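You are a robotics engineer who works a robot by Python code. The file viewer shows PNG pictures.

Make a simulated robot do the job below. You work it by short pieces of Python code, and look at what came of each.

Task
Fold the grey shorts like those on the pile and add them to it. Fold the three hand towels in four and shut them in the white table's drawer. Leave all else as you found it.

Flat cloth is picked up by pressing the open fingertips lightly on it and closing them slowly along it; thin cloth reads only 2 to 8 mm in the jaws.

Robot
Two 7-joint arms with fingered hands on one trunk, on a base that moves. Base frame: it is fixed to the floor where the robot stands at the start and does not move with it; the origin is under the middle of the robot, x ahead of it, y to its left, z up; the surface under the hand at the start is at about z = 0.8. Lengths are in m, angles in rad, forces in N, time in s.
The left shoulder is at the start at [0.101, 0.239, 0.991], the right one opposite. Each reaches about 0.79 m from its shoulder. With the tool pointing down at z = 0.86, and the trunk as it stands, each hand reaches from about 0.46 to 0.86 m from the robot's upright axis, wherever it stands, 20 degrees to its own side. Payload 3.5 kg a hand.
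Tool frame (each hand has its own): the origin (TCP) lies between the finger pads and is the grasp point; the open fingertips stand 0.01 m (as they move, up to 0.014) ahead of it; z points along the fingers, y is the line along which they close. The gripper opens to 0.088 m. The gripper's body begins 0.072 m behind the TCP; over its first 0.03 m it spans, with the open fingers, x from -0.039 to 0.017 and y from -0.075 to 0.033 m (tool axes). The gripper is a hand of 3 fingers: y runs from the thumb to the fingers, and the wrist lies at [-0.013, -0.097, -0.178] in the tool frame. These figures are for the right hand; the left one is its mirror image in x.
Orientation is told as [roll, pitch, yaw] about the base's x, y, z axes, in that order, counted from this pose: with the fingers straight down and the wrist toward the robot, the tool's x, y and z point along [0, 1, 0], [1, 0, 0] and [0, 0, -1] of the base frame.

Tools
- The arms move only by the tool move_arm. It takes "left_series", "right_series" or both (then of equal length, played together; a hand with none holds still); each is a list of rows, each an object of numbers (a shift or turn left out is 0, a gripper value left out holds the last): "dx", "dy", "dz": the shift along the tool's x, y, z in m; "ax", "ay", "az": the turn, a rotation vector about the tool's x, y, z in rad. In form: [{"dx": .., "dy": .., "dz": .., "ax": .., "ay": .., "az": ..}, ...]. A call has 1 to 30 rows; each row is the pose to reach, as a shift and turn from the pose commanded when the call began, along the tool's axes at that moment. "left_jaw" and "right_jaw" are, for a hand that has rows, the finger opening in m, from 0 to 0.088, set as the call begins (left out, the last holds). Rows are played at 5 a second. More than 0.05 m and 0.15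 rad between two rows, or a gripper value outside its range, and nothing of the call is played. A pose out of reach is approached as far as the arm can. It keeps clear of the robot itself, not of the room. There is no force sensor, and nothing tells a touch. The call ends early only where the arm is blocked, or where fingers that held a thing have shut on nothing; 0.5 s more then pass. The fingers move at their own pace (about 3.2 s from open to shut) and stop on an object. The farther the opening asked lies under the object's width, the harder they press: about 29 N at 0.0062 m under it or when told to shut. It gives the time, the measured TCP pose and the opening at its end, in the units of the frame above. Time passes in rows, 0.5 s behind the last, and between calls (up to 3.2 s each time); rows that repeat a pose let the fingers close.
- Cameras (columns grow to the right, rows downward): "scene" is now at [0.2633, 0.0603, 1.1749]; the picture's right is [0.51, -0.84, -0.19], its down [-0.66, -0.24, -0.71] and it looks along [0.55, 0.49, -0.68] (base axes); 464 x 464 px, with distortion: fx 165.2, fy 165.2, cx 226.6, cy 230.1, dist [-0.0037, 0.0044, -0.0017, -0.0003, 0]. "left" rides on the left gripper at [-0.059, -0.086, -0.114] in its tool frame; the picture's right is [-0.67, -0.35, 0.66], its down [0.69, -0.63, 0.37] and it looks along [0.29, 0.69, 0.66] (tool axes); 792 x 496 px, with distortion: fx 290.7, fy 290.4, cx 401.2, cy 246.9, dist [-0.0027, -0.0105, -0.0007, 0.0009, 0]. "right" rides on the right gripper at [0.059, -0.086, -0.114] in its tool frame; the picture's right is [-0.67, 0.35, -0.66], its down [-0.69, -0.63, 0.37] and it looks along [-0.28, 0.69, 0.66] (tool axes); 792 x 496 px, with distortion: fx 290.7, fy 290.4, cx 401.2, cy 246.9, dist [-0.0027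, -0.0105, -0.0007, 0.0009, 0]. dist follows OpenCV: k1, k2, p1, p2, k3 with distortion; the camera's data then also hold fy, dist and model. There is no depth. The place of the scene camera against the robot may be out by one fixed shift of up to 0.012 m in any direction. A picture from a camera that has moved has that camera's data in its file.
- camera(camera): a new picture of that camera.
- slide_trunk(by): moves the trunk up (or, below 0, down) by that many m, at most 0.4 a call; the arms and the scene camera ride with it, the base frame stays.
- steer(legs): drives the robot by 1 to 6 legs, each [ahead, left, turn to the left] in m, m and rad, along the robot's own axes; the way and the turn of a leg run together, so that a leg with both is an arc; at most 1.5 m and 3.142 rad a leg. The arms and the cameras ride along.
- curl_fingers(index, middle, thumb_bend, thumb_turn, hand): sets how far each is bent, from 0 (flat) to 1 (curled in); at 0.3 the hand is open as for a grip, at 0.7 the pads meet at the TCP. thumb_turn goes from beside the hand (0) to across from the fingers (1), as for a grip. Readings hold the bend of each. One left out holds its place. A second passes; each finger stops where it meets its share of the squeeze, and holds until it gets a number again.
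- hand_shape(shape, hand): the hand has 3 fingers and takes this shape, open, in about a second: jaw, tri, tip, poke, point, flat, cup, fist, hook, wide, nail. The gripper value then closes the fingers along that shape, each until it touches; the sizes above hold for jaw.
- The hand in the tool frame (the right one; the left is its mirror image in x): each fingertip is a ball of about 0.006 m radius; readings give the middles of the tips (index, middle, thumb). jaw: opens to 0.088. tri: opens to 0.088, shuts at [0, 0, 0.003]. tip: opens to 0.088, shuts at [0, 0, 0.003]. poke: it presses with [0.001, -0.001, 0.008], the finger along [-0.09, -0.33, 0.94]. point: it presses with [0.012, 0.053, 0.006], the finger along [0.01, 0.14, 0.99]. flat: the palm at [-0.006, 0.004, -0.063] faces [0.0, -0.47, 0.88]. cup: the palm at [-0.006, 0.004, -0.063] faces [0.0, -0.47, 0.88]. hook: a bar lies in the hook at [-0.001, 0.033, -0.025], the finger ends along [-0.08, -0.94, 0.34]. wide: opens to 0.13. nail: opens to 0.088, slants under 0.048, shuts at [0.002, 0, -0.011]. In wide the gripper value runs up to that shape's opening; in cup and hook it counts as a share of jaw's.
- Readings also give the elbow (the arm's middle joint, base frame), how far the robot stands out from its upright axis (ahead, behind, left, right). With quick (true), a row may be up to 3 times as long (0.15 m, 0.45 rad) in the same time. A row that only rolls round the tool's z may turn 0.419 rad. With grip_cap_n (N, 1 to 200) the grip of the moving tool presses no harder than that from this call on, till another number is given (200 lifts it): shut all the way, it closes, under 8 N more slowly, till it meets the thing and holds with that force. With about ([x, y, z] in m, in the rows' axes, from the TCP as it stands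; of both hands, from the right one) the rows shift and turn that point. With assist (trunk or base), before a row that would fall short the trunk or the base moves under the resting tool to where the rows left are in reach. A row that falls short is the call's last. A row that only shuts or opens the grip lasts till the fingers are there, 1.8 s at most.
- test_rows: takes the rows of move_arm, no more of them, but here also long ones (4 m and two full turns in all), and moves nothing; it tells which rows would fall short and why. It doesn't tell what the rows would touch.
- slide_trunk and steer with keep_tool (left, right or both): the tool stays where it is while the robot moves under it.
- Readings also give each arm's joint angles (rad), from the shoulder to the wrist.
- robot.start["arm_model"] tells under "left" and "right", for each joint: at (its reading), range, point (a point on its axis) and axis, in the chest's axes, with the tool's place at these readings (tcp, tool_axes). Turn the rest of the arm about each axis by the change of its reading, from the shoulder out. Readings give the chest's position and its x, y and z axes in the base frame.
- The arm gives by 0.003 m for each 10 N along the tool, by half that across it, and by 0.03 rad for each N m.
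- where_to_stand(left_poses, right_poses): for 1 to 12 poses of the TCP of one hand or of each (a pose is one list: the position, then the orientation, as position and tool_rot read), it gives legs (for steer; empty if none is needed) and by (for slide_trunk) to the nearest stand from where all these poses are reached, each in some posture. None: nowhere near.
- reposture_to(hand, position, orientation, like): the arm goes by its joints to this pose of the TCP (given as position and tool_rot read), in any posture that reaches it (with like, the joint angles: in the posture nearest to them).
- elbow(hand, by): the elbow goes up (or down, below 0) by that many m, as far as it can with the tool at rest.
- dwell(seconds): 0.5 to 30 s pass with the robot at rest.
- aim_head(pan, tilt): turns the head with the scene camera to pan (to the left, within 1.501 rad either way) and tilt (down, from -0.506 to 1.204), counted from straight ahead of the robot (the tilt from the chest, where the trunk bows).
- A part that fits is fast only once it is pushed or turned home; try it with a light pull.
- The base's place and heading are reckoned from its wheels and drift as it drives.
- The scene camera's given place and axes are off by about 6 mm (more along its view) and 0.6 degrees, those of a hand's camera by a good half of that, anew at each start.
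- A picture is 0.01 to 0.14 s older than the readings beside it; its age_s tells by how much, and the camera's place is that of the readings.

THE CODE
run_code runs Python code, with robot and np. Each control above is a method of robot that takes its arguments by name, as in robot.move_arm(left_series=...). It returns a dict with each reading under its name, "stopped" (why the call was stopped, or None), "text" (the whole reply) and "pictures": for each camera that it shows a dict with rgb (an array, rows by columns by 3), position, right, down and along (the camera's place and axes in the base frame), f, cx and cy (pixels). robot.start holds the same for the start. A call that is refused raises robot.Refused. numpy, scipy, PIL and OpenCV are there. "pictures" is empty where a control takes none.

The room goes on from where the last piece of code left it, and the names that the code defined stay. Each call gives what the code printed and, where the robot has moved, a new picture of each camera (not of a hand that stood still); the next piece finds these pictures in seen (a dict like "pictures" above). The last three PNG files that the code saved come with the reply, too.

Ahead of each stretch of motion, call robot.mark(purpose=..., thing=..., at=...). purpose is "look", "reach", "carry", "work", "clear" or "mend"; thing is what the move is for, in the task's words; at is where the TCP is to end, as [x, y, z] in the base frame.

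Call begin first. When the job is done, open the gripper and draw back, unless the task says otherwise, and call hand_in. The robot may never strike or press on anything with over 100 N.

Request:
begin()

```text
The code runs in /workdir/runs/start0.
time_s: 0.0
left_position: [0.332, 0.4609, 0.8159]
left_tool_rot: [-0.002, 0.002, 0.0]
left_finger_gap: 0.0876
left_shape: jaw
left_bend: [0.3, 0.3, 0.3, 0.97]
left_fingertips: [[-0.0051, 0.0492, 0.0024], [0.0084, 0.0502, 0.0037], [-0.0003, -0.0498, 0.0008]]
left_joint angles: [-0.789, 1.052, 1.147, 2.396, 1.759, -1.23, 0.562]
left_elbow: [-0.053, 0.498, 0.965]
right_position: [0.559, 0.0327, 0.9048]
right_tool_rot: [0.0, 0.0, 0.0]
right_finger_gap: 0.0876
right_shape: jaw
right_bend: [0.3, 0.3, 0.3, 0.97]
right_fingertips: [[0.0048, 0.0492, 0.0027], [-0.0097, 0.0495, 0.0029], [0.0004, -0.0499, 0.0007]]
right_joint angles: [2.281, 0.705, -1.532, 1.78, -2.339, 1.663, -2.016]
right_elbow: [0.413, -0.263, 1.125]
trunk travel left (down, up): [-0.087, 0.367]
robot x, y, heading: [-0.0014, 0.0001, -0.003]
stands out: [0.62, 0.24, 0.56, 0.32]
chest position: [0.0779, 0.0016, 0.9936]
chest axes: [[0.9371, -0.0006, -0.3491], [0.0, 1.0, -0.0016], [0.3491, 0.0015, 0.9371]]
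head pan, tilt: [0.574, 0.461]
at 0 s; pictures: scene, right, left
```

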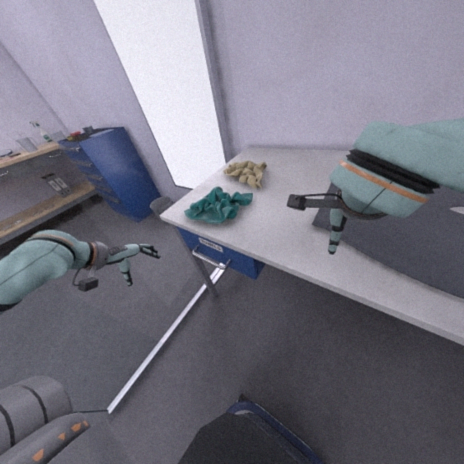

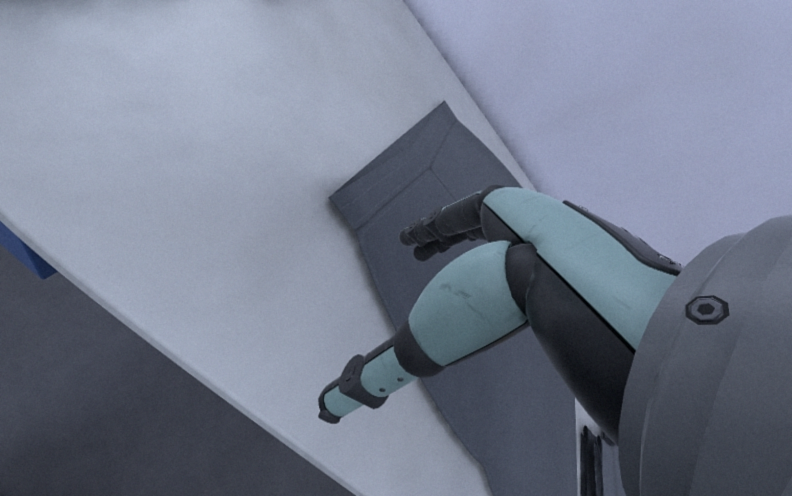

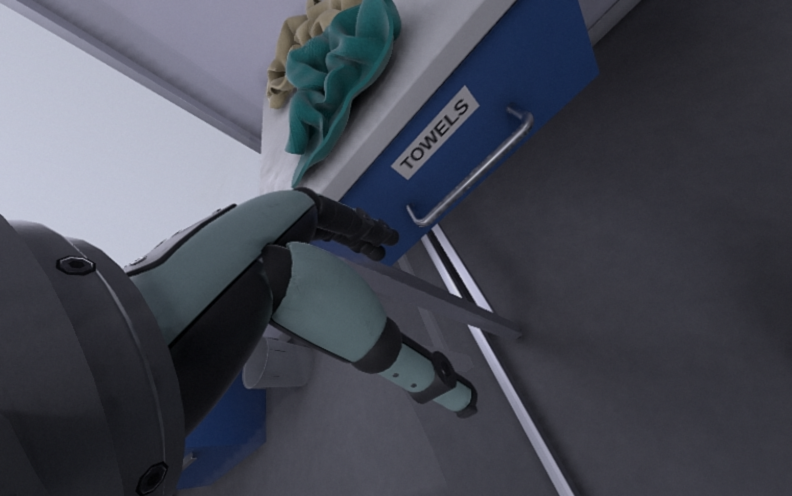

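```python
import numpy as np, cv2, json
from PIL import Image
print(robot.start.keys())
print({k:(v if k!='rgb' else v.shape) for k,v in robot.start['pictures']['scene'].items()})
print(robot.start['arm_model'])
def up(p,name,s=2,box=None):
    im=p['rgb']
    if box: im=im[box[1]:box[3],box[0]:box[2]]
    Image.fromarray(im).resize((int(im.shape[1]*s),int(im.shape[0]*s)),Image.BICUBIC).save(name)
P0=robot.start['pictures']
up(P0['scene'],'a.png')
robot.mark(purpose='look',thing='grey shorts, pile and hand towels',at=[0.559,0.0327,0.9048])
r=robot.aim_head(pan=-0.55,tilt=0.46)
print(r['text'])
P1=r['pictures']
up(P1['scene'],'b.png')
```

```text
dict_keys(['stopped', 'text', 'time_s', 'left_position', 'left_tool_rot', 'left_finger_gap', 'left_shape', 'left_bend', 'left_fingertips', 'left_joint angles', 'left_elbow', 'right_position', 'right_tool_rot', 'right_finger_gap', 'right_shape', 'right_bend', 'right_fingertips', 'right_joint angles', 'right_elbow', 'trunk travel left (down, up)', 'robot x, y, heading', 'stands out', 'chest position', 'chest axes', 'head pan, tilt', 'pictures', 'arm_model'])
{'position': array([0.2633, 0.0603, 1.1749]), 'right': array([ 0.5088, -0.84  , -0.1882]), 'down': array([-0.6629, -0.2428, -0.7083]), 'along': array([ 0.5493,  0.4851, -0.6804]), 'f': 165.2, 'cx': 226.6, 'cy': 230.1, 'fy': 165.2, 'dist': array([-0.0037,  0.0044, -0.0017, -0.0003,  0.    ]), 'model': 'radial', 'age_s': 0.052, 'rgb': (464, 464, 3)}
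{'left': {'at': [-0.78889, 1.05243, 1.14686, 2.39669, 1.75964, -1.23028, 0.56165], 'range': [[-1.15192, 2.96706], [-0.40143, 2.56563], [-2.56563, 2.56563], [0.03491, 2.51327], [-2.86234, 2.86234], [-2.86234, 2.86234], [-3.00197, 3.00197]], 'point': [[0.0361, 0.1714, 0.0005], [0.022, 0.2371, 0.0062], [-0.0248, 0.3098, -0.02], [-0.1128, 0.4966, -0.0713], [-0.0273, 0.5075, -0.0291], [0.1429, 0.4705, 0.0572], [0.1893, 0.4706, 0.0277]], 'axis': [[0.0016, -0.9549, -0.297], [0.7068, 0.2111, -0.6751], [0.5175, -0.8051, 0.29], [0.4459, -0.0356, -0.8944], [-0.8755, 0.1904, -0.4441], [-0.6687, -0.7334, -0.1225], [-0.8441, -0.0019, 0.5362]], 'slides': [False, False, False, False, False, False, False], 'tcp': [0.2961, 0.4582, -0.0752], 'tool_axes': [[-0.0011, 1.0, 0.0018], [0.9362, 0.0004, 0.3515], [0.3515, 0.0021, -0.9362]]}, 'right': {'at': [2.28132, 0.70459, -1.53292, 1.78093, -2.33857, 1.66243, -2.01638], 'range': [[-1.15192, 2.96706], [-0.40143, 2.56563], [-2.56563, 2.56563], [0.03491, 2.51327], [-2.86234, 2.86234], [-2.86234, 2.86234], [-3.00197, 3.00197]], 'point': [[0.0363, -0.1746, 0.0], [0.0514, -0.2323, 0.0314], [0.1141, -0.2503, 0.0939], [0.2684, -0.2646, 0.2397], [0.3008, -0.1746, 0.2463], [0.3246, 0.0164, 0.219], [0.371, 0.0166, 0.1895]], 'axis': [[-0.0005, -0.9558, 0.2941], [0.6549, -0.2226, -0.7222], [0.6946, -0.1995, 0.6912], [-0.6657, 0.1863, 0.7226], [0.1221, 0.9825, -0.1408], [0.0027, 0.376, -0.9266], [0.8442, 0.003, -0.5361]], 'slides': [False, False, False, False, False, False, False], 'tcp': [0.4777, 0.0298, 0.0866], 'tool_axes': [[-0.0017, 1.0, 0.003], [0.9362, 0.0006, 0.3516], [0.3515, 0.0034, -0.9362]]}}
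time_s: 1.8
left_position: [0.3321, 0.4612, 0.8161]
left_tool_rot: [-0.002, 0.002, 0.0]
left_finger_gap: 0.0876
left_shape: jaw
left_bend: [0.3, 0.3, 0.3, 0.97]
left_fingertips: [[-0.0051, 0.0492, 0.0024], [0.0084, 0.0502, 0.0037], [-0.0003, -0.0498, 0.0008]]
left_joint angles: [-0.789, 1.054, 1.147, 2.395, 1.763, -1.23, 0.56]
left_elbow: [-0.052, 0.498, 0.966]
right_position: [0.5589, 0.0324, 0.9045]
right_tool_rot: [-0.002, 0.002, 0.0]
right_finger_gap: 0.0876
right_shape: jaw
right_bend: [0.3, 0.3, 0.3, 0.97]
right_fingertips: [[0.0048, 0.0492, 0.0027], [-0.0097, 0.0495, 0.0029], [0.0004, -0.0499, 0.0007]]
right_joint angles: [2.281, 0.705, -1.534, 1.78, -2.337, 1.663, -2.018]
right_elbow: [0.413, -0.263, 1.125]
trunk travel left (down, up): [-0.087, 0.367]
robot x, y, heading: [-0.0014, 0.0001, -0.003]
stands out: [0.62, 0.24, 0.56, 0.32]
chest position: [0.0779, 0.0016, 0.9936]
chest axes: [[0.9371, -0.0005, -0.3491], [0.0, 1.0, -0.0016], [0.3491, 0.0015, 0.9371]]
head pan, tilt: [-0.548, 0.461]
Traceback (most recent call last):
  File "code1", line 17, in <module>
    up(P1['scene'],'b.png')
       ~~^^^^^^^^^
KeyError: 'scene'
at 2 s; pictures: scene, a.png
```

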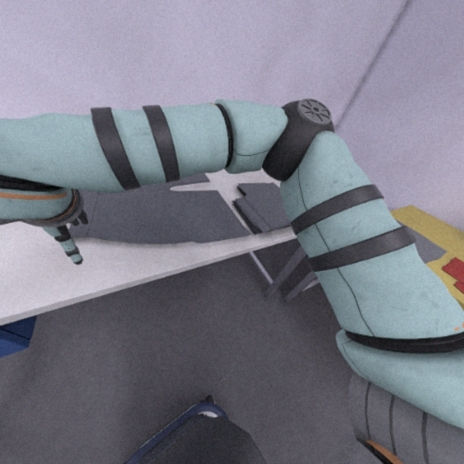

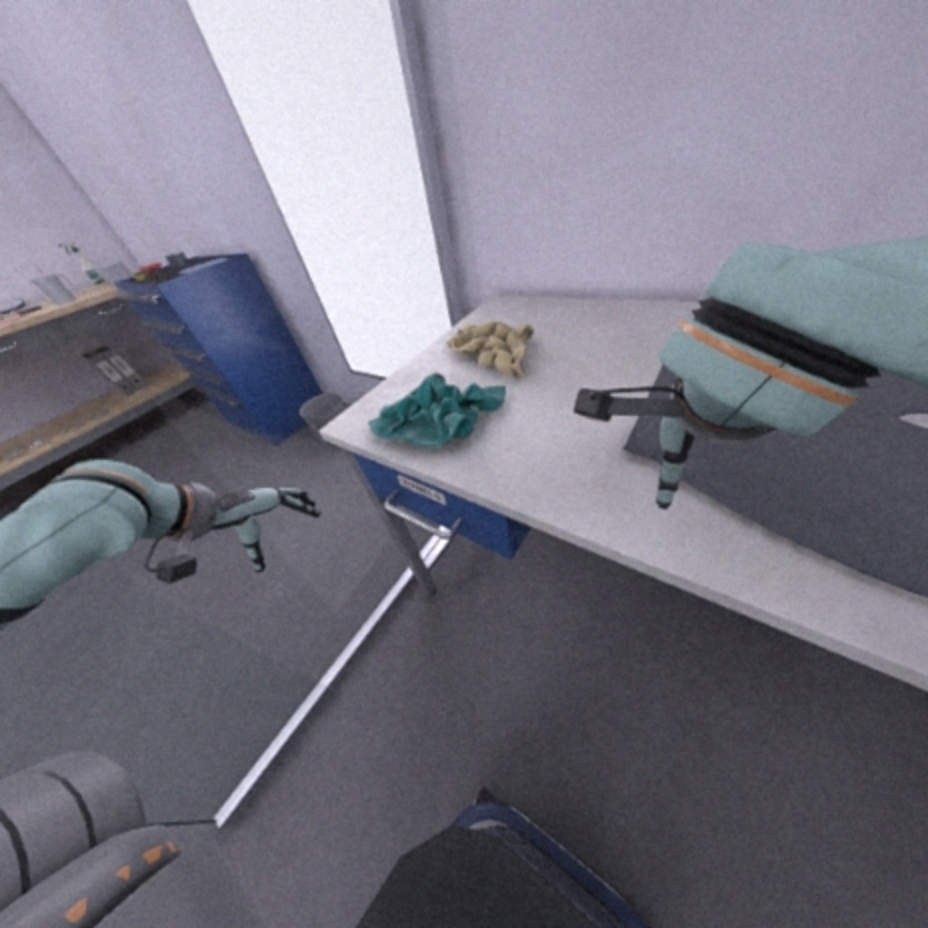

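```python
from scipy.spatial.transform import Rotation as Rot
def proj(p,X):
    X=np.atleast_2d(np.array(X,float))-p['position']
    x=X@p['right'];y=X@p['down'];z=X@p['along']
    a=x/z;b=y/z;k1,k2,p1,p2,k3=p['dist'];r2=a*a+b*b
    f=1+k1*r2+k2*r2**2+k3*r2**3
    a2=a*f+2*p1*a*b+p2*(r2+2*a*a);b2=b*f+p1*(r2+2*b*b)+2*p2*a*b
    u=p['f']*a2+p['cx'];v=p['fy']*b2+p['cy']
    bad=(z<=0.01)|(r2>6)
    u=np.where(bad,-1e4,u);v=np.where(bad,-1e4,v)
    return np.stack([u,v],-1)
def ray(p,uv):
    uv=np.array(uv,float).reshape(-1,1,2)
    K=np.array([[p['f'],0,p['cx']],[0,p['fy'],p['cy']],[0,0,1]])
    n=cv2.undistortPoints(uv,K,np.array(p['dist'],float)).reshape(-1,2)
    d=n[:,:1]*p['right']+n[:,1:]*p['down']+p['along']
    return d/np.linalg.norm(d,axis=1,keepdims=True)
def unp(p,uv,z=0.8):
    d=ray(p,uv);t=(z-p['position'][2])/d[:,2]
    return (p['position']+d*t[:,None]).round(4)
def tri(obs):
    A=np.zeros((3,3));b=np.zeros(3);L=[]
    for p,uv in obs:
        d=ray(p,uv)[0];M=np.eye(3)-np.outer(d,d);A+=M;b+=M@p['position'];L.append((M,p['position']))
    X=np.linalg.solve(A,b)
    return X.round(4),[round(float(np.linalg.norm(M@(X-o))),4) for M,o in L]
def ortho(p,xr=(0.35,1.2),yr=(-0.9,0.8),z=0.8,res=0.0015,name=None,grid=0.1,gain=1.0,pts=None):
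    xs=np.arange(xr[1],xr[0],-res);ys=np.arange(yr[1],yr[0],-res)
    Y,X=np.meshgrid(ys,xs)
    uv=proj(p,np.stack([X.ravel(),Y.ravel(),np.full(X.size,z)],-1)).reshape(*X.shape,2).astype(np.float32)
    im=cv2.remap(p['rgb'],uv[...,0],uv[...,1],cv2.INTER_CUBIC,borderValue=0)
    im=np.clip(im.astype(float)*gain,0,255).astype(np.uint8)
    if grid:
        ov=im.copy()
        for x in np.arange(np.ceil(xr[0]/grid)*grid,xr[1],grid):
            r=int(round((xr[1]-x)/res));cv2.line(ov,(0,r),(im.shape[1],r),(255,255,0),1)
        for y in np.arange(np.ceil(yr[0]/grid)*grid,yr[1],grid):
            c=int(round((yr[1]-y)/res));cv2.line(ov,(c,0),(c,im.shape[0]),(255,255,0),1)
        im=cv2.addWeighted(im,0.75,ov,0.25,0)
        for x in np.arange(np.ceil(xr[0]/grid)*grid,xr[1],grid):
            r=int(round((xr[1]-x)/res));cv2.putText(im,'%.2f'%x,(2,r-2),0,0.4,(255,60,60),1)
        for y in np.arange(np.ceil(yr[0]/grid)*grid,yr[1],grid):
            c=int(round((yr[1]-y)/res));cv2.putText(im,'%.2f'%y,(c+2,12),0,0.4,(255,60,60),1)
    if pts is not None:
        for q in pts: cv2.circle(im,(int(round((yr[1]-q[1])/res)),int(round((xr[1]-q[0])/res))),3,(255,0,0),-1)
    if name: Image.fromarray(im).save(name)
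    return im
P1=seen
print(list(P1.keys()))
ortho(P0['scene'],name='a.png');ortho(P1['scene'],name='b.png');ortho(P0['right'],name='c.png')
print(unp(P1['scene'],[[392,213],[410,207],[460,235]],0.75),unp(P1['scene'],[[392,213],[410,207],[460,235]],0.5))
```

```text
['scene', 'right', 'left']
[[ 0.4028 -1.3905  0.75  ]
 [ 0.3873 -1.658   0.75  ]
 [ 0.1263 -1.6193  0.75  ]] [[ 0.4842 -2.1773  0.5   ]
 [ 0.4595 -2.6025  0.5   ]
 [ 0.0448 -2.541   0.5   ]]
at 2 s; pictures: a.png, b.png, c.png
```

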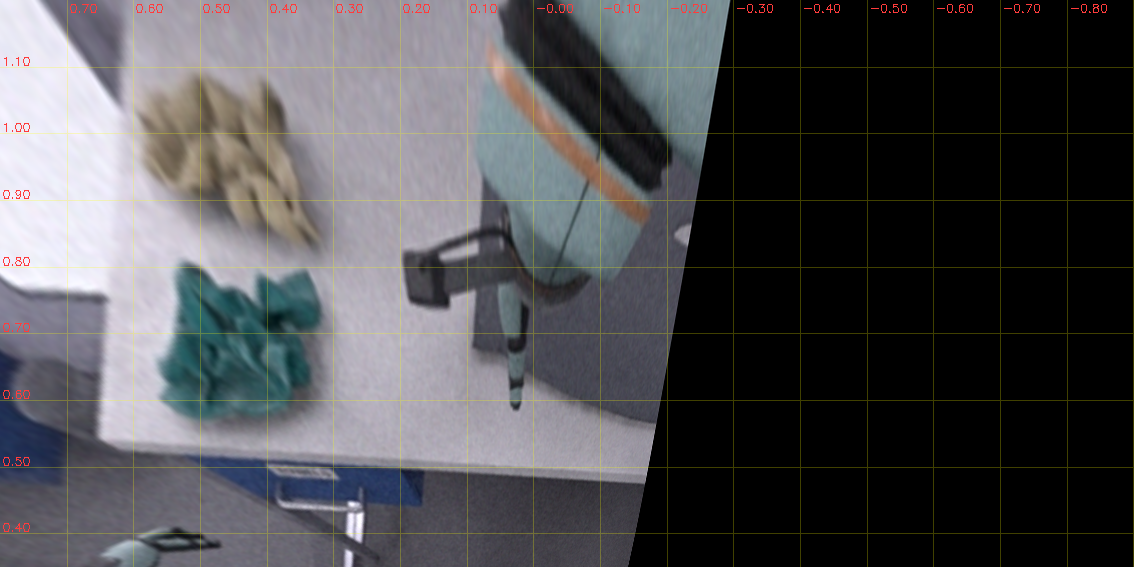

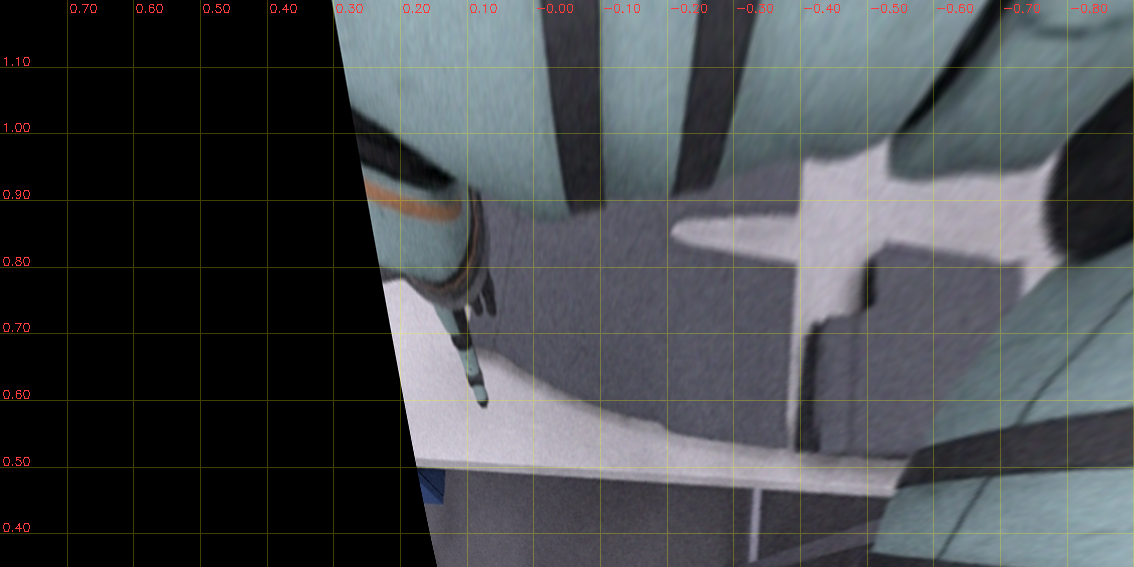

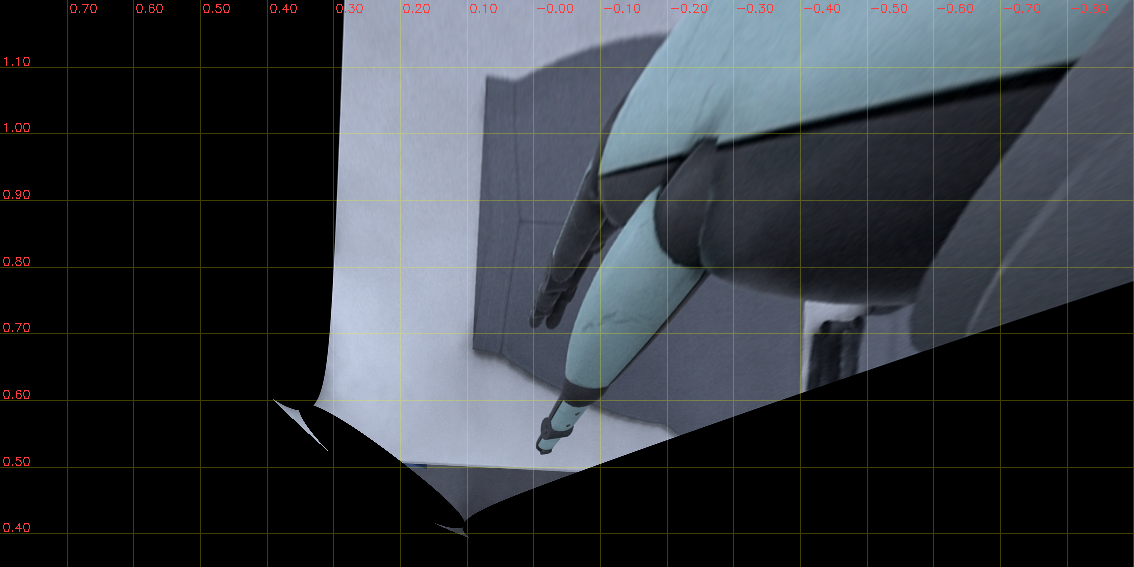

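```python
R0=np.array([[0,1,0],[1,0,0],[0,0,-1.]]).T
def Rm(rpy): return Rot.from_euler('xyz',rpy).as_matrix()@R0
def rpy_of(R): return Rot.from_matrix(R@R0.T).as_euler('xyz')
S={}
def upd(r,show=True):
    for k,v in r.items():
        if k not in('pictures','text'): S[k]=v
    if show:
        print('t',S['time_s'],'stopped',r.get('stopped'))
        for h in('left','right'):
            print(' ',h,S[h+'_position'],S[h+'_tool_rot'],'gap',S[h+'_finger_gap'],'q',S[h+'_joint angles'],'elb',S[h+'_elbow'])
        print('  base',S['robot x, y, heading'],'trunk',S['trunk travel left (down, up)'],'chest',S['chest position'],S['chest axes'][0],'out',S['stands out'])
    return r
robot.mark(purpose='look',thing='grey shorts, pile and hand towels',at=[0.559,0.0327,1.2])
r=upd(robot.slide_trunk(by=0.3))
print(r['text'])
```

```text
t 6.2 stopped None
  left [0.3327, 0.4611, 1.1154] [-0.003, -0.003, 0.0] gap 0.0876 q [-0.695, 1.468, 0.6, 2.155, 1.553, -1.065, 0.714] elb [-0.046, 0.538, 1.312]
  right [0.5596, 0.0329, 1.2038] [0.002, 0.003, 0.0] gap 0.0876 q [1.993, 0.466, -1.787, 1.332, -2.011, 1.223, -2.105] elb [0.312, -0.218, 1.455]
  base [-0.0014, 0.0001, -0.003] trunk [-0.387, 0.067] chest [-0.0236, 0.0025, 1.3124] [0.9999, 0.0, -0.0154] out [0.62, 0.23, 0.6, 0.3]
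time_s: 6.2
left_position: [0.3327, 0.4611, 1.1154]
left_tool_rot: [-0.003, -0.003, 0.0]
left_finger_gap: 0.0876
left_shape: jaw
left_bend: [0.3, 0.3, 0.3, 0.97]
left_fingertips: [[-0.0051, 0.0492, 0.0024], [0.0084, 0.0502, 0.0037], [-0.0003, -0.0498, 0.0008]]
left_joint angles: [-0.695, 1.468, 0.6, 2.155, 1.553, -1.065, 0.714]
left_elbow: [-0.046, 0.538, 1.312]
right_position: [0.5596, 0.0329, 1.2038]
right_tool_rot: [0.002, 0.003, 0.0]
right_finger_gap: 0.0876
right_shape: jaw
right_bend: [0.3, 0.3, 0.3, 0.97]
right_fingertips: [[0.0048, 0.0492, 0.0027], [-0.0097, 0.0495, 0.0029], [0.0004, -0.0499, 0.0007]]
right_joint angles: [1.993, 0.466, -1.787, 1.332, -2.011, 1.223, -2.105]
right_elbow: [0.312, -0.218, 1.455]
trunk travel left (down, up): [-0.387, 0.067]
robot x, y, heading: [-0.0014, 0.0001, -0.003]
stands out: [0.62, 0.23, 0.6, 0.3]
chest position: [-0.0236, 0.0025, 1.3124]
chest axes: [[0.9999, 0.0, -0.0154], [0.0, 1.0, -0.0019], [0.0154, 0.0019, 0.9999]]
head pan, tilt: [-0.55, 0.461]
at 6 s; pictures: scene, right, left
```

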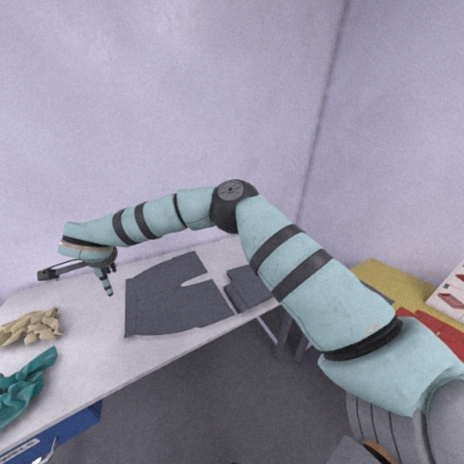

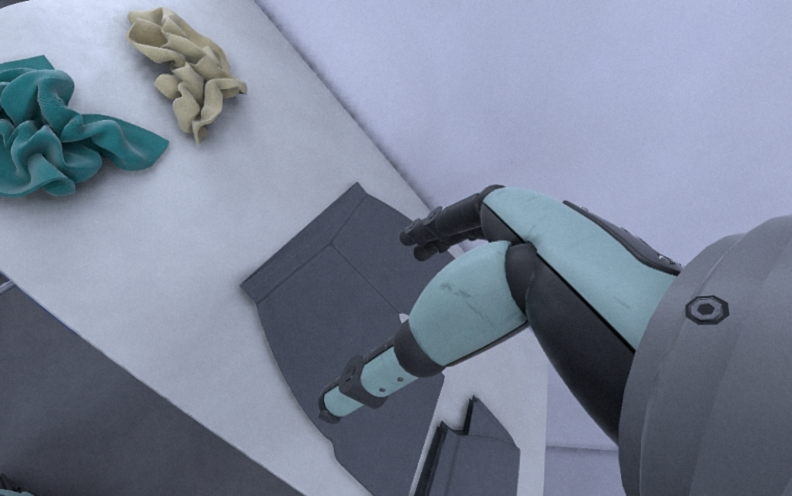

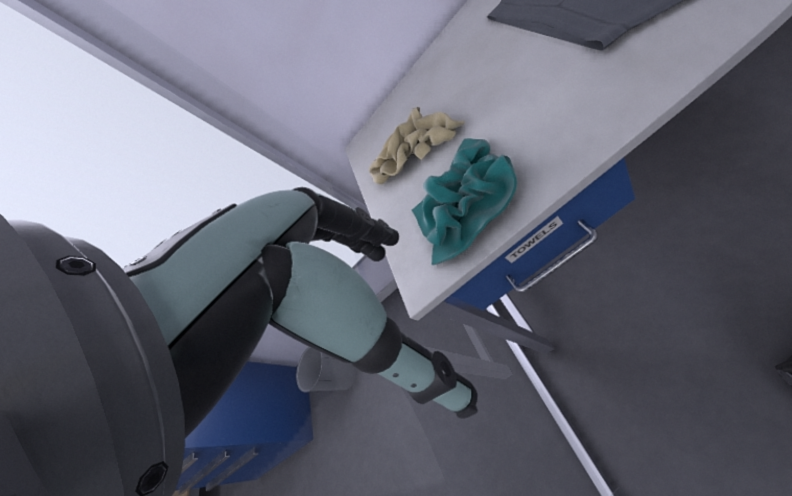

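```python
P2=seen
print(P2['scene']['position'])
print(tri([(P0['right'],(329,198)),(P2['right'],(240,285)),(P2['left'],(602,49)),(P2['scene'],(124,337))]))
print(tri([(P0['right'],(444,101)),(P2['right'],(359,182)),(P2['left'],(488,16)),(P2['scene'],(125,281))]))
print(tri([(P2['left'],(411,317)),(P0['scene'],(160,216))]))
ortho(P2['scene'],xr=(0.3,1.4),yr=(-1.0,0.8),name='a.png')
ortho(P2['right'],xr=(0.3,1.4),yr=(-1.0,0.8),name='b.png')
up(P2['scene'],'c.png',4,(200,180,464,440))
```

```text
[ 0.0919 -0.0532  1.5454]
(array([0.6662, 0.0923, 0.8193]), [0.0054, 0.0018, 0.0037, 0.003])
(array([1.0403, 0.0702, 0.8207]), [0.0055, 0.0064, 0.0049, 0.0061])
(array([0.54  , 0.6402, 0.802 ]), [0.0018, 0.0018])
at 6 s; pictures: a.png, b.png, c.png
```

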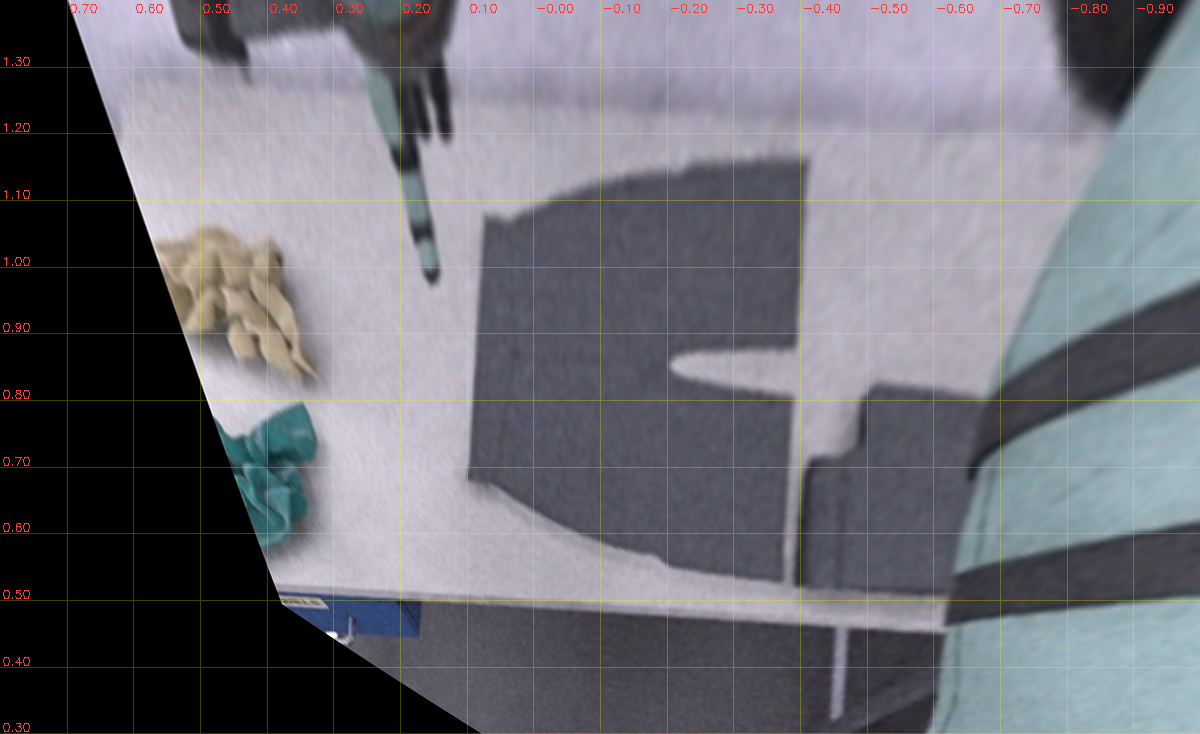

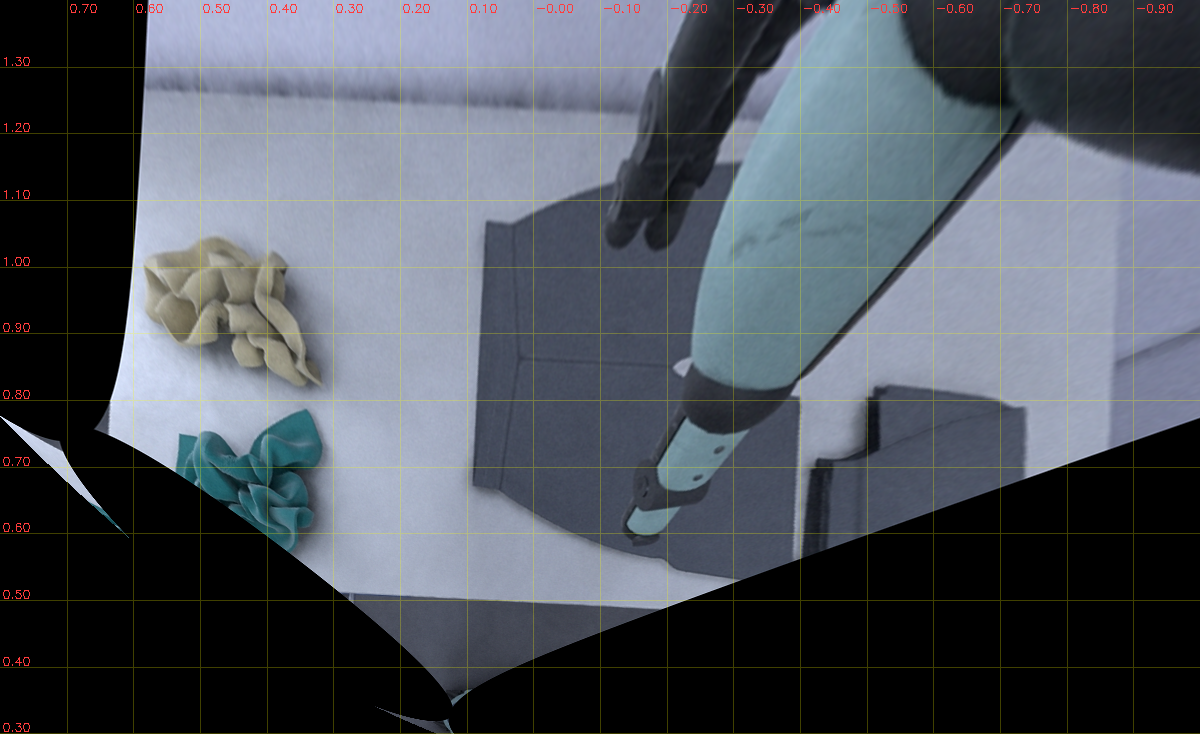

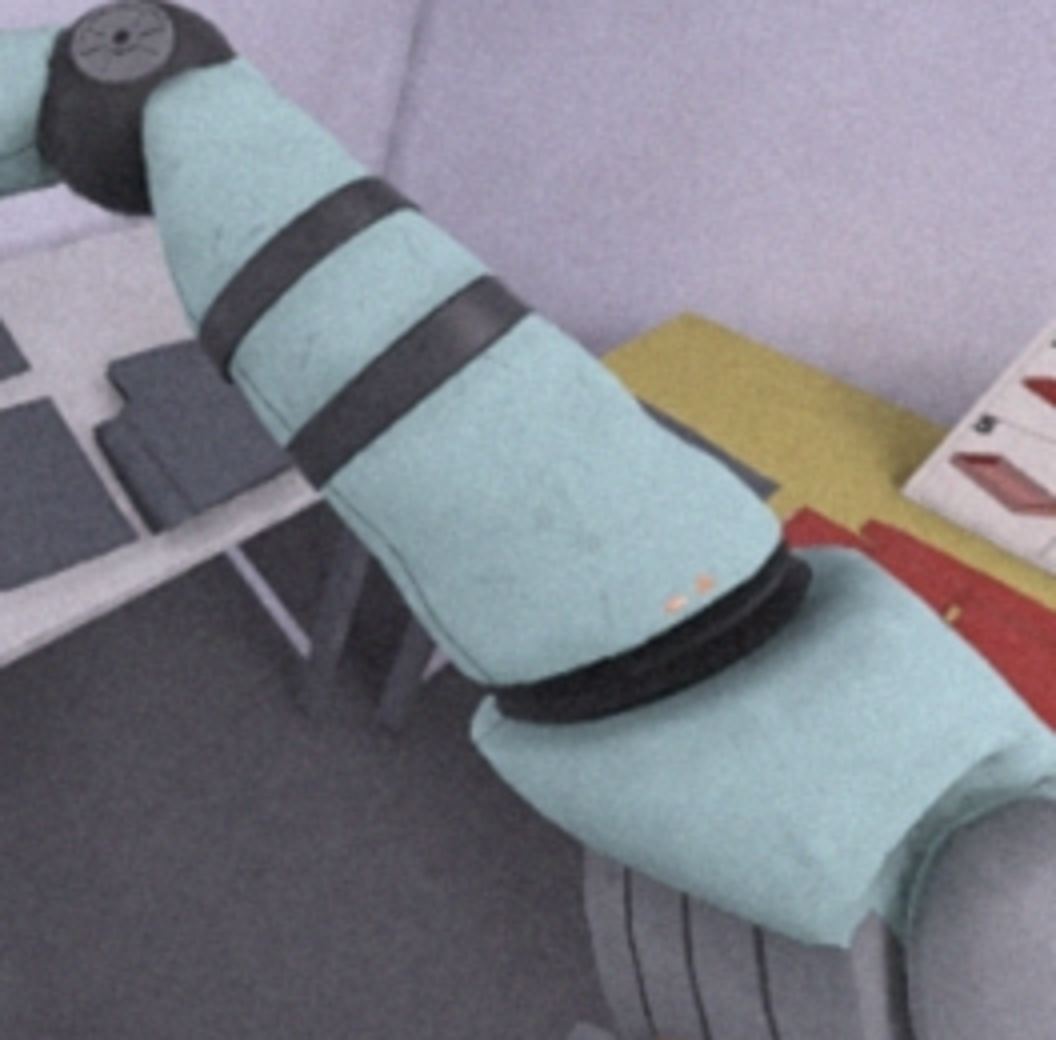

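```python
from scipy.spatial.transform import Slerp
AM=robot.start['arm_model']
def chest():
    return np.array(S['chest position']),np.array(S['chest axes']).T
def fk(h,q,ch=None):
    m=AM[h];T=np.eye(4);pts=[]
    for i in range(7):
        a=np.array(m['axis'][i]);a/=np.linalg.norm(a);p=np.array(m['point'][i])
        pts.append((T@np.r_[p,1])[:3])
        R=Rot.from_rotvec(a*(q[i]-m['at'][i])).as_matrix()
        Ti=np.eye(4);Ti[:3,:3]=R;Ti[:3,3]=p-R@p;T=T@Ti
    c,C=ch or chest()
    pos=c+C@(T@np.r_[m['tcp'],1])[:3];R=C@T[:3,:3]@np.array(m['tool_axes']).T
    return pos,R,[c+C@p for p in pts]
for h in('left','right'):
    p,R,pts=fk(h,S[h+'_joint angles']);print(p,rpy_of(R),np.round(pts,3))
from scipy.optimize import least_squares
def ik(h,pos,R,q0,ch=None,w=0.002):
    lo,hi=np.array(AM[h]['range']).T;q0=np.clip(q0,lo+.051,hi-.051)
    def f(q):
        p,Rr,_=fk(h,q,ch);return np.r_[p-pos,0.3*Rot.from_matrix(Rr@R.T).as_rotvec(),w*(q-q0)]
    s=least_squares(f,q0,bounds=(lo+.05,hi-.05));e=f(s.x)
    return s.x,np.linalg.norm(e[:3]),np.linalg.norm(e[3:6])/.3
def cur(h): return np.array(S[h+'_position']),Rm(S[h+'_tool_rot'])
def asR(o):
    o=np.array(o,float);return o if o.shape==(3,3) else Rm(o)
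def dense(h,wps,step=0.04,astep=0.13,start=None):
    p,R=start or cur(h);out=[]
    for w in wps:
        q=np.array(w[0],float);Q=R if w[1] is None else asR(w[1]);st=w[2] if len(w)>2 else step
        rv=Rot.from_matrix(Q@R.T).as_rotvec()
        n=max(1,int(np.ceil(np.linalg.norm(q-p)/st-1e-6)),int(np.ceil(np.linalg.norm(rv)/astep)))
        for i in range(1,n+1): out.append((p+(q-p)*i/n,Rot.from_rotvec(rv*i/n).as_matrix()@R))
        p,R=q,Q
    return out
def rows(h,poses,start=None):
    p0,Rr=start or cur(h);out=[]
    for p,R in poses:
        d=Rr.T@(p-p0);a=Rot.from_matrix(Rr.T@R).as_rotvec()
        out.append(dict(zip(['dx','dy','dz','ax','ay','az'],[float(x) for x in np.r_[d,a]])))
    return out
def test(h,wps,**k):
    r=robot.test_rows(**{h+'_series':rows(h,dense(h,wps,step=k.get('step',0.15),astep=0.45))});print(r['text']);return r
test('right',[([0.45,-0.45,1.08],[0,0,0])])
```

```text
[0.32928657 0.46059025 1.11742784] [ 0.00011254 -0.00668886  0.00255581] [[ 0.013  0.174  1.312]
 [-0.     0.24   1.317]
 [-0.023  0.327  1.315]
 [-0.048  0.539  1.311]
 [ 0.048  0.536  1.305]
 [ 0.231  0.473  1.295]
 [ 0.265  0.473  1.251]]
[0.55601891 0.03175038 1.20596992] [ 3.24556533e-03 -5.93081409e-05  2.21655271e-03] [[ 0.013 -0.172  1.312]
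 [ 0.031 -0.231  1.339]
 [ 0.113 -0.235  1.377]
 [ 0.31  -0.217  1.455]
 [ 0.374 -0.147  1.442]
 [ 0.459  0.018  1.384]
 [ 0.492  0.018  1.34 ]]
every row is in reach
right fingertips at the last pose, as now bent (base frame): [[0.498, -0.446, 1.081], [0.499, -0.46, 1.08], [0.399, -0.451, 1.081]]
at 6 s; pictures: scene
```

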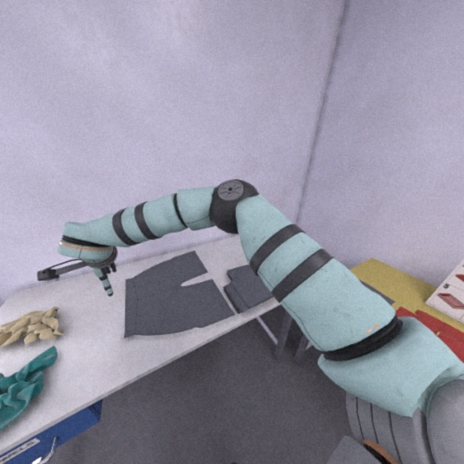

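```python
def mv(left=None,right=None,lj=None,rj=None,step=0.04,astep=0.13,show=True,**kw):
    D={}
    if left is not None: D['left']=dense('left',left,step,astep)
    if right is not None: D['right']=dense('right',right,step,astep)
    return play(D,lj,rj,show,**kw)
def play(D,lj=None,rj=None,show=True,**kw):
    n=max(len(v) for v in D.values())
    for h in D:
        if len(D[h])<n:  # stretch evenly
            pp=[cur(h)]+D[h];m=len(D[h]);t=np.linspace(0,m,n+1)[1:]
            P=np.array([a for a,b in pp]);sl=Slerp(np.arange(m+1),Rot.from_matrix([b for a,b in pp]))
            D[h]=[(np.array([np.interp(s,np.arange(m+1),P[:,i]) for i in range(3)]),sl(s).as_matrix()) for s in t]
    k=int(np.ceil(n/30));sz=int(np.ceil(n/k))
    for i in range(0,n,sz):
        a={h+'_series':rows(h,D[h][i:i+sz]) for h in D}
        if i==0:
            if lj is not None:a['left_jaw']=lj
            if rj is not None:a['right_jaw']=rj
        r=robot.move_arm(**a,**kw);upd(r,False)
        if r['stopped']: break
    upd(r,show)
    for h in D:
        e=np.array(S[h+'_position'])-D[h][-1][0];ea=Rot.from_matrix(cur(h)[1]@D[h][-1][1].T).magnitude()
        if np.linalg.norm(e)>0.004 or ea>0.03: print('  OFF',h,e.round(4),round(ea,3))
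    extra=[l for l in r['text'].split('\n') if l.split(':')[0] not in S]
    if extra: print('  MSG',extra)
    return r
robot.mark(purpose='look',thing='pile of shorts',at=[0.48,-0.6,1.0])
r=mv(right=[([0.48,-0.6,1.0],[0,0,-0.25])],step=0.045)
```

```text
t 9.8 stopped None
  left [0.3315, 0.4597, 1.1164] [0.0, 0.004, 0.0] gap 0.0876 q [-0.693, 1.478, 0.592, 2.147, 1.559, -1.063, 0.71] elb [-0.044, 0.538, 1.315]
  right [0.4801, -0.5949, 1.0031] [-0.002, -0.004, -0.248] gap 0.0876 q [0.998, 1.501, -1.583, 1.236, -1.497, 0.403, -3.012] elb [0.145, -0.518, 1.331]
  base [-0.0014, 0.0001, -0.003] trunk [-0.387, 0.067] chest [-0.0254, -0.0004, 1.3136] [0.9999, 0.0, -0.0137] out [0.54, 0.23, 0.6, 0.63]
  OFF right [0.0001 0.0051 0.0031] 0.005
at 10 s; pictures: scene, right
```

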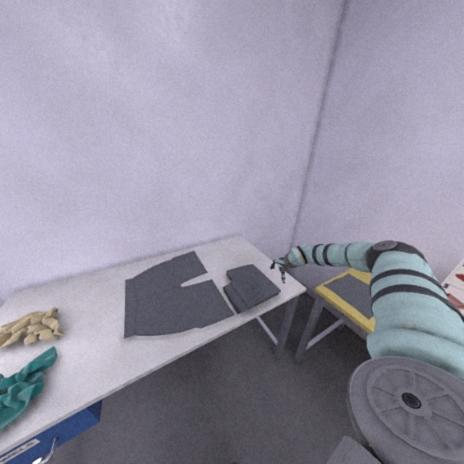

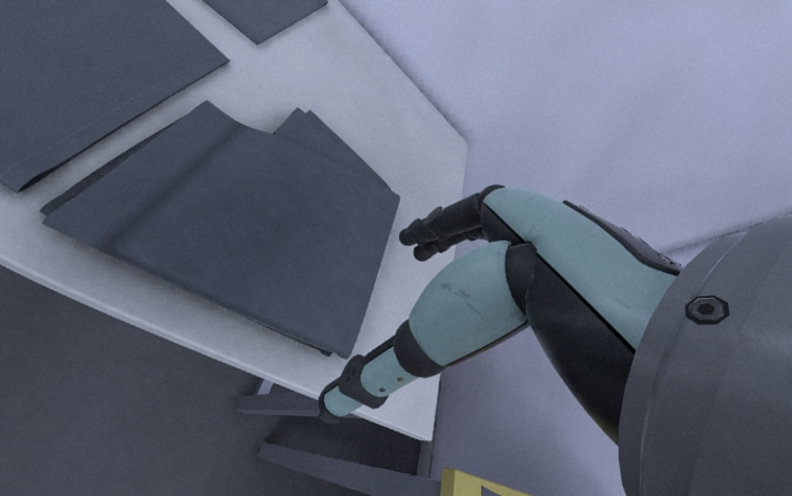

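```python
P3=seen
ortho(P3['right'],xr=(0.4,1.0),yr=(-0.9,-0.25),res=0.0007,z=0.825,name='a.png',gain=1.6)
im=P3['right']['rgb'][60:400,0:440].astype(float);Image.fromarray(np.clip((im-30)*2.6,0,255).astype(np.uint8)).resize((1320,1020),Image.BICUBIC).save('b.png')
robot.mark(purpose='look',thing='third hand towel',at=S['right_position'])
upd(robot.aim_head(pan=-1.45,tilt=0.6),False)
P4={'scene':robot.camera(camera='scene')['pictures']['scene']}
up(P4['scene'],'c.png',2)
```

```text
at 11 s; pictures: scene, a.png, b.png, c.png
```

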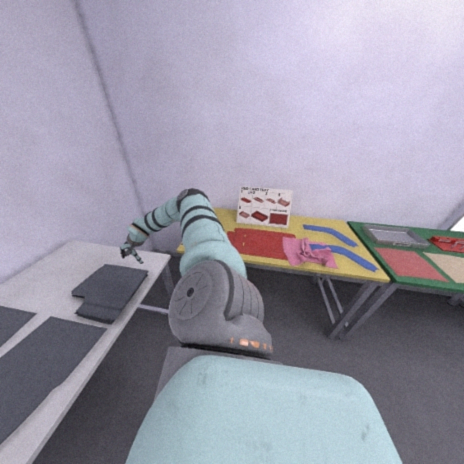

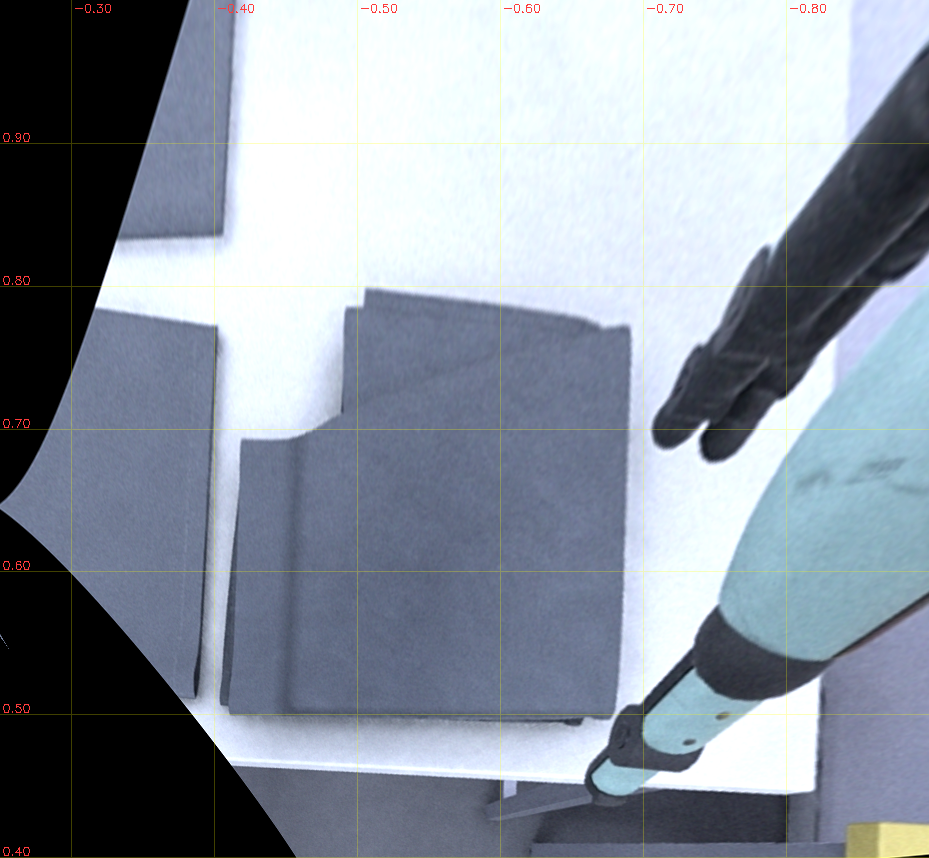

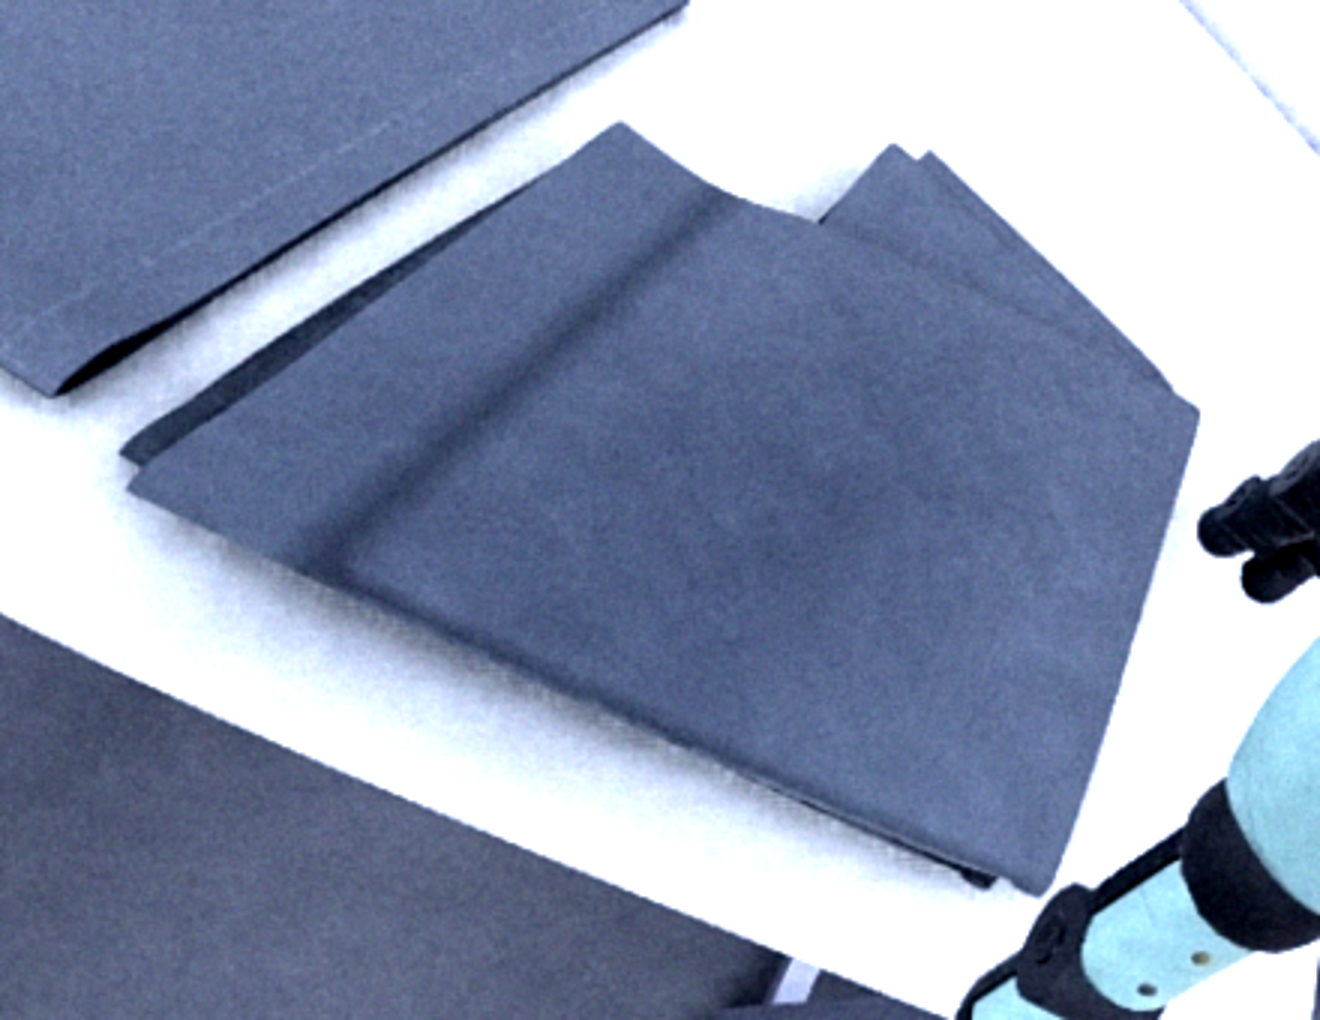

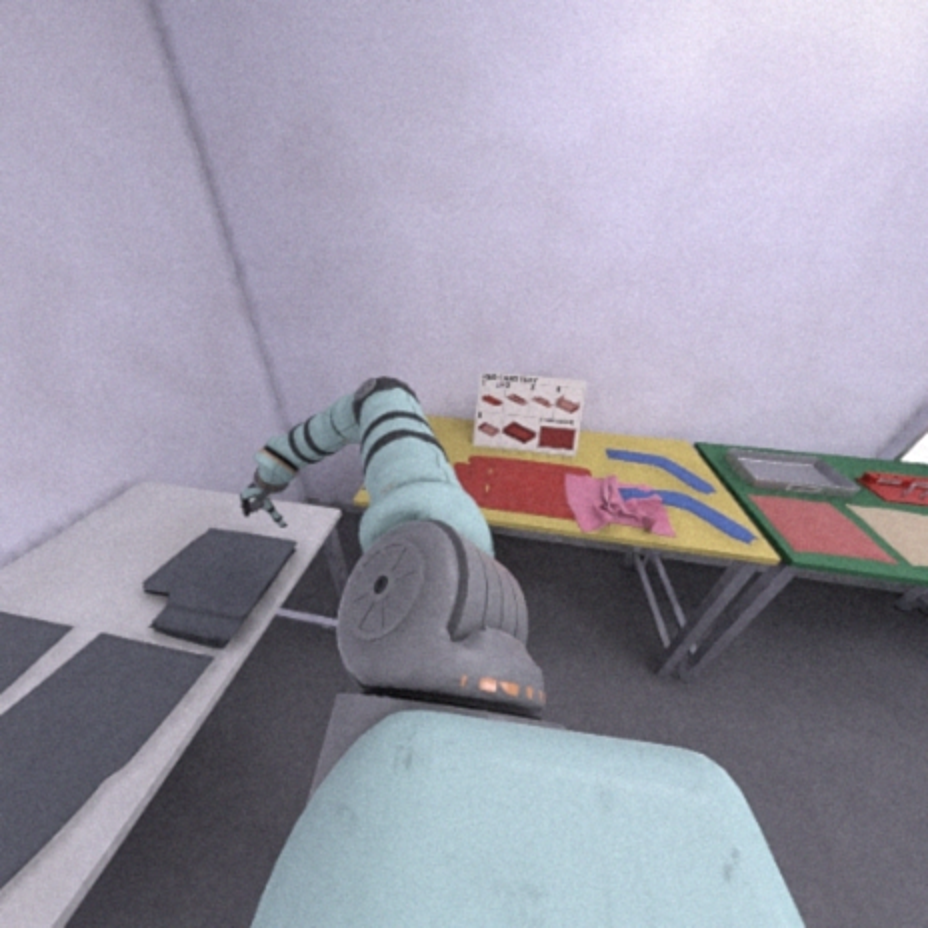

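```python
ortho(P4['scene'],xr=(-1.3,0.8),yr=(-1.9,-0.6),res=0.002,z=0.8,name='a.png')
ims=[robot.camera(camera='scene')['pictures']['scene']['rgb'].astype(float) for i in range(6)]
p=dict(P4['scene']);p['rgb']=np.mean(ims,0).astype(np.uint8)
up(p,'b.png',6,(220,180,420,300))
print(tri([(P2['scene'],(372,258)),(P4['scene'],(213,208))]))
up(P3['scene'],'c.png',5,(200,210,420,370))
```

```text
(array([ 1.2045, -5.8229, -1.4014]), [0.0218, 0.0218])
at 11 s; pictures: a.png, b.png, c.png
```

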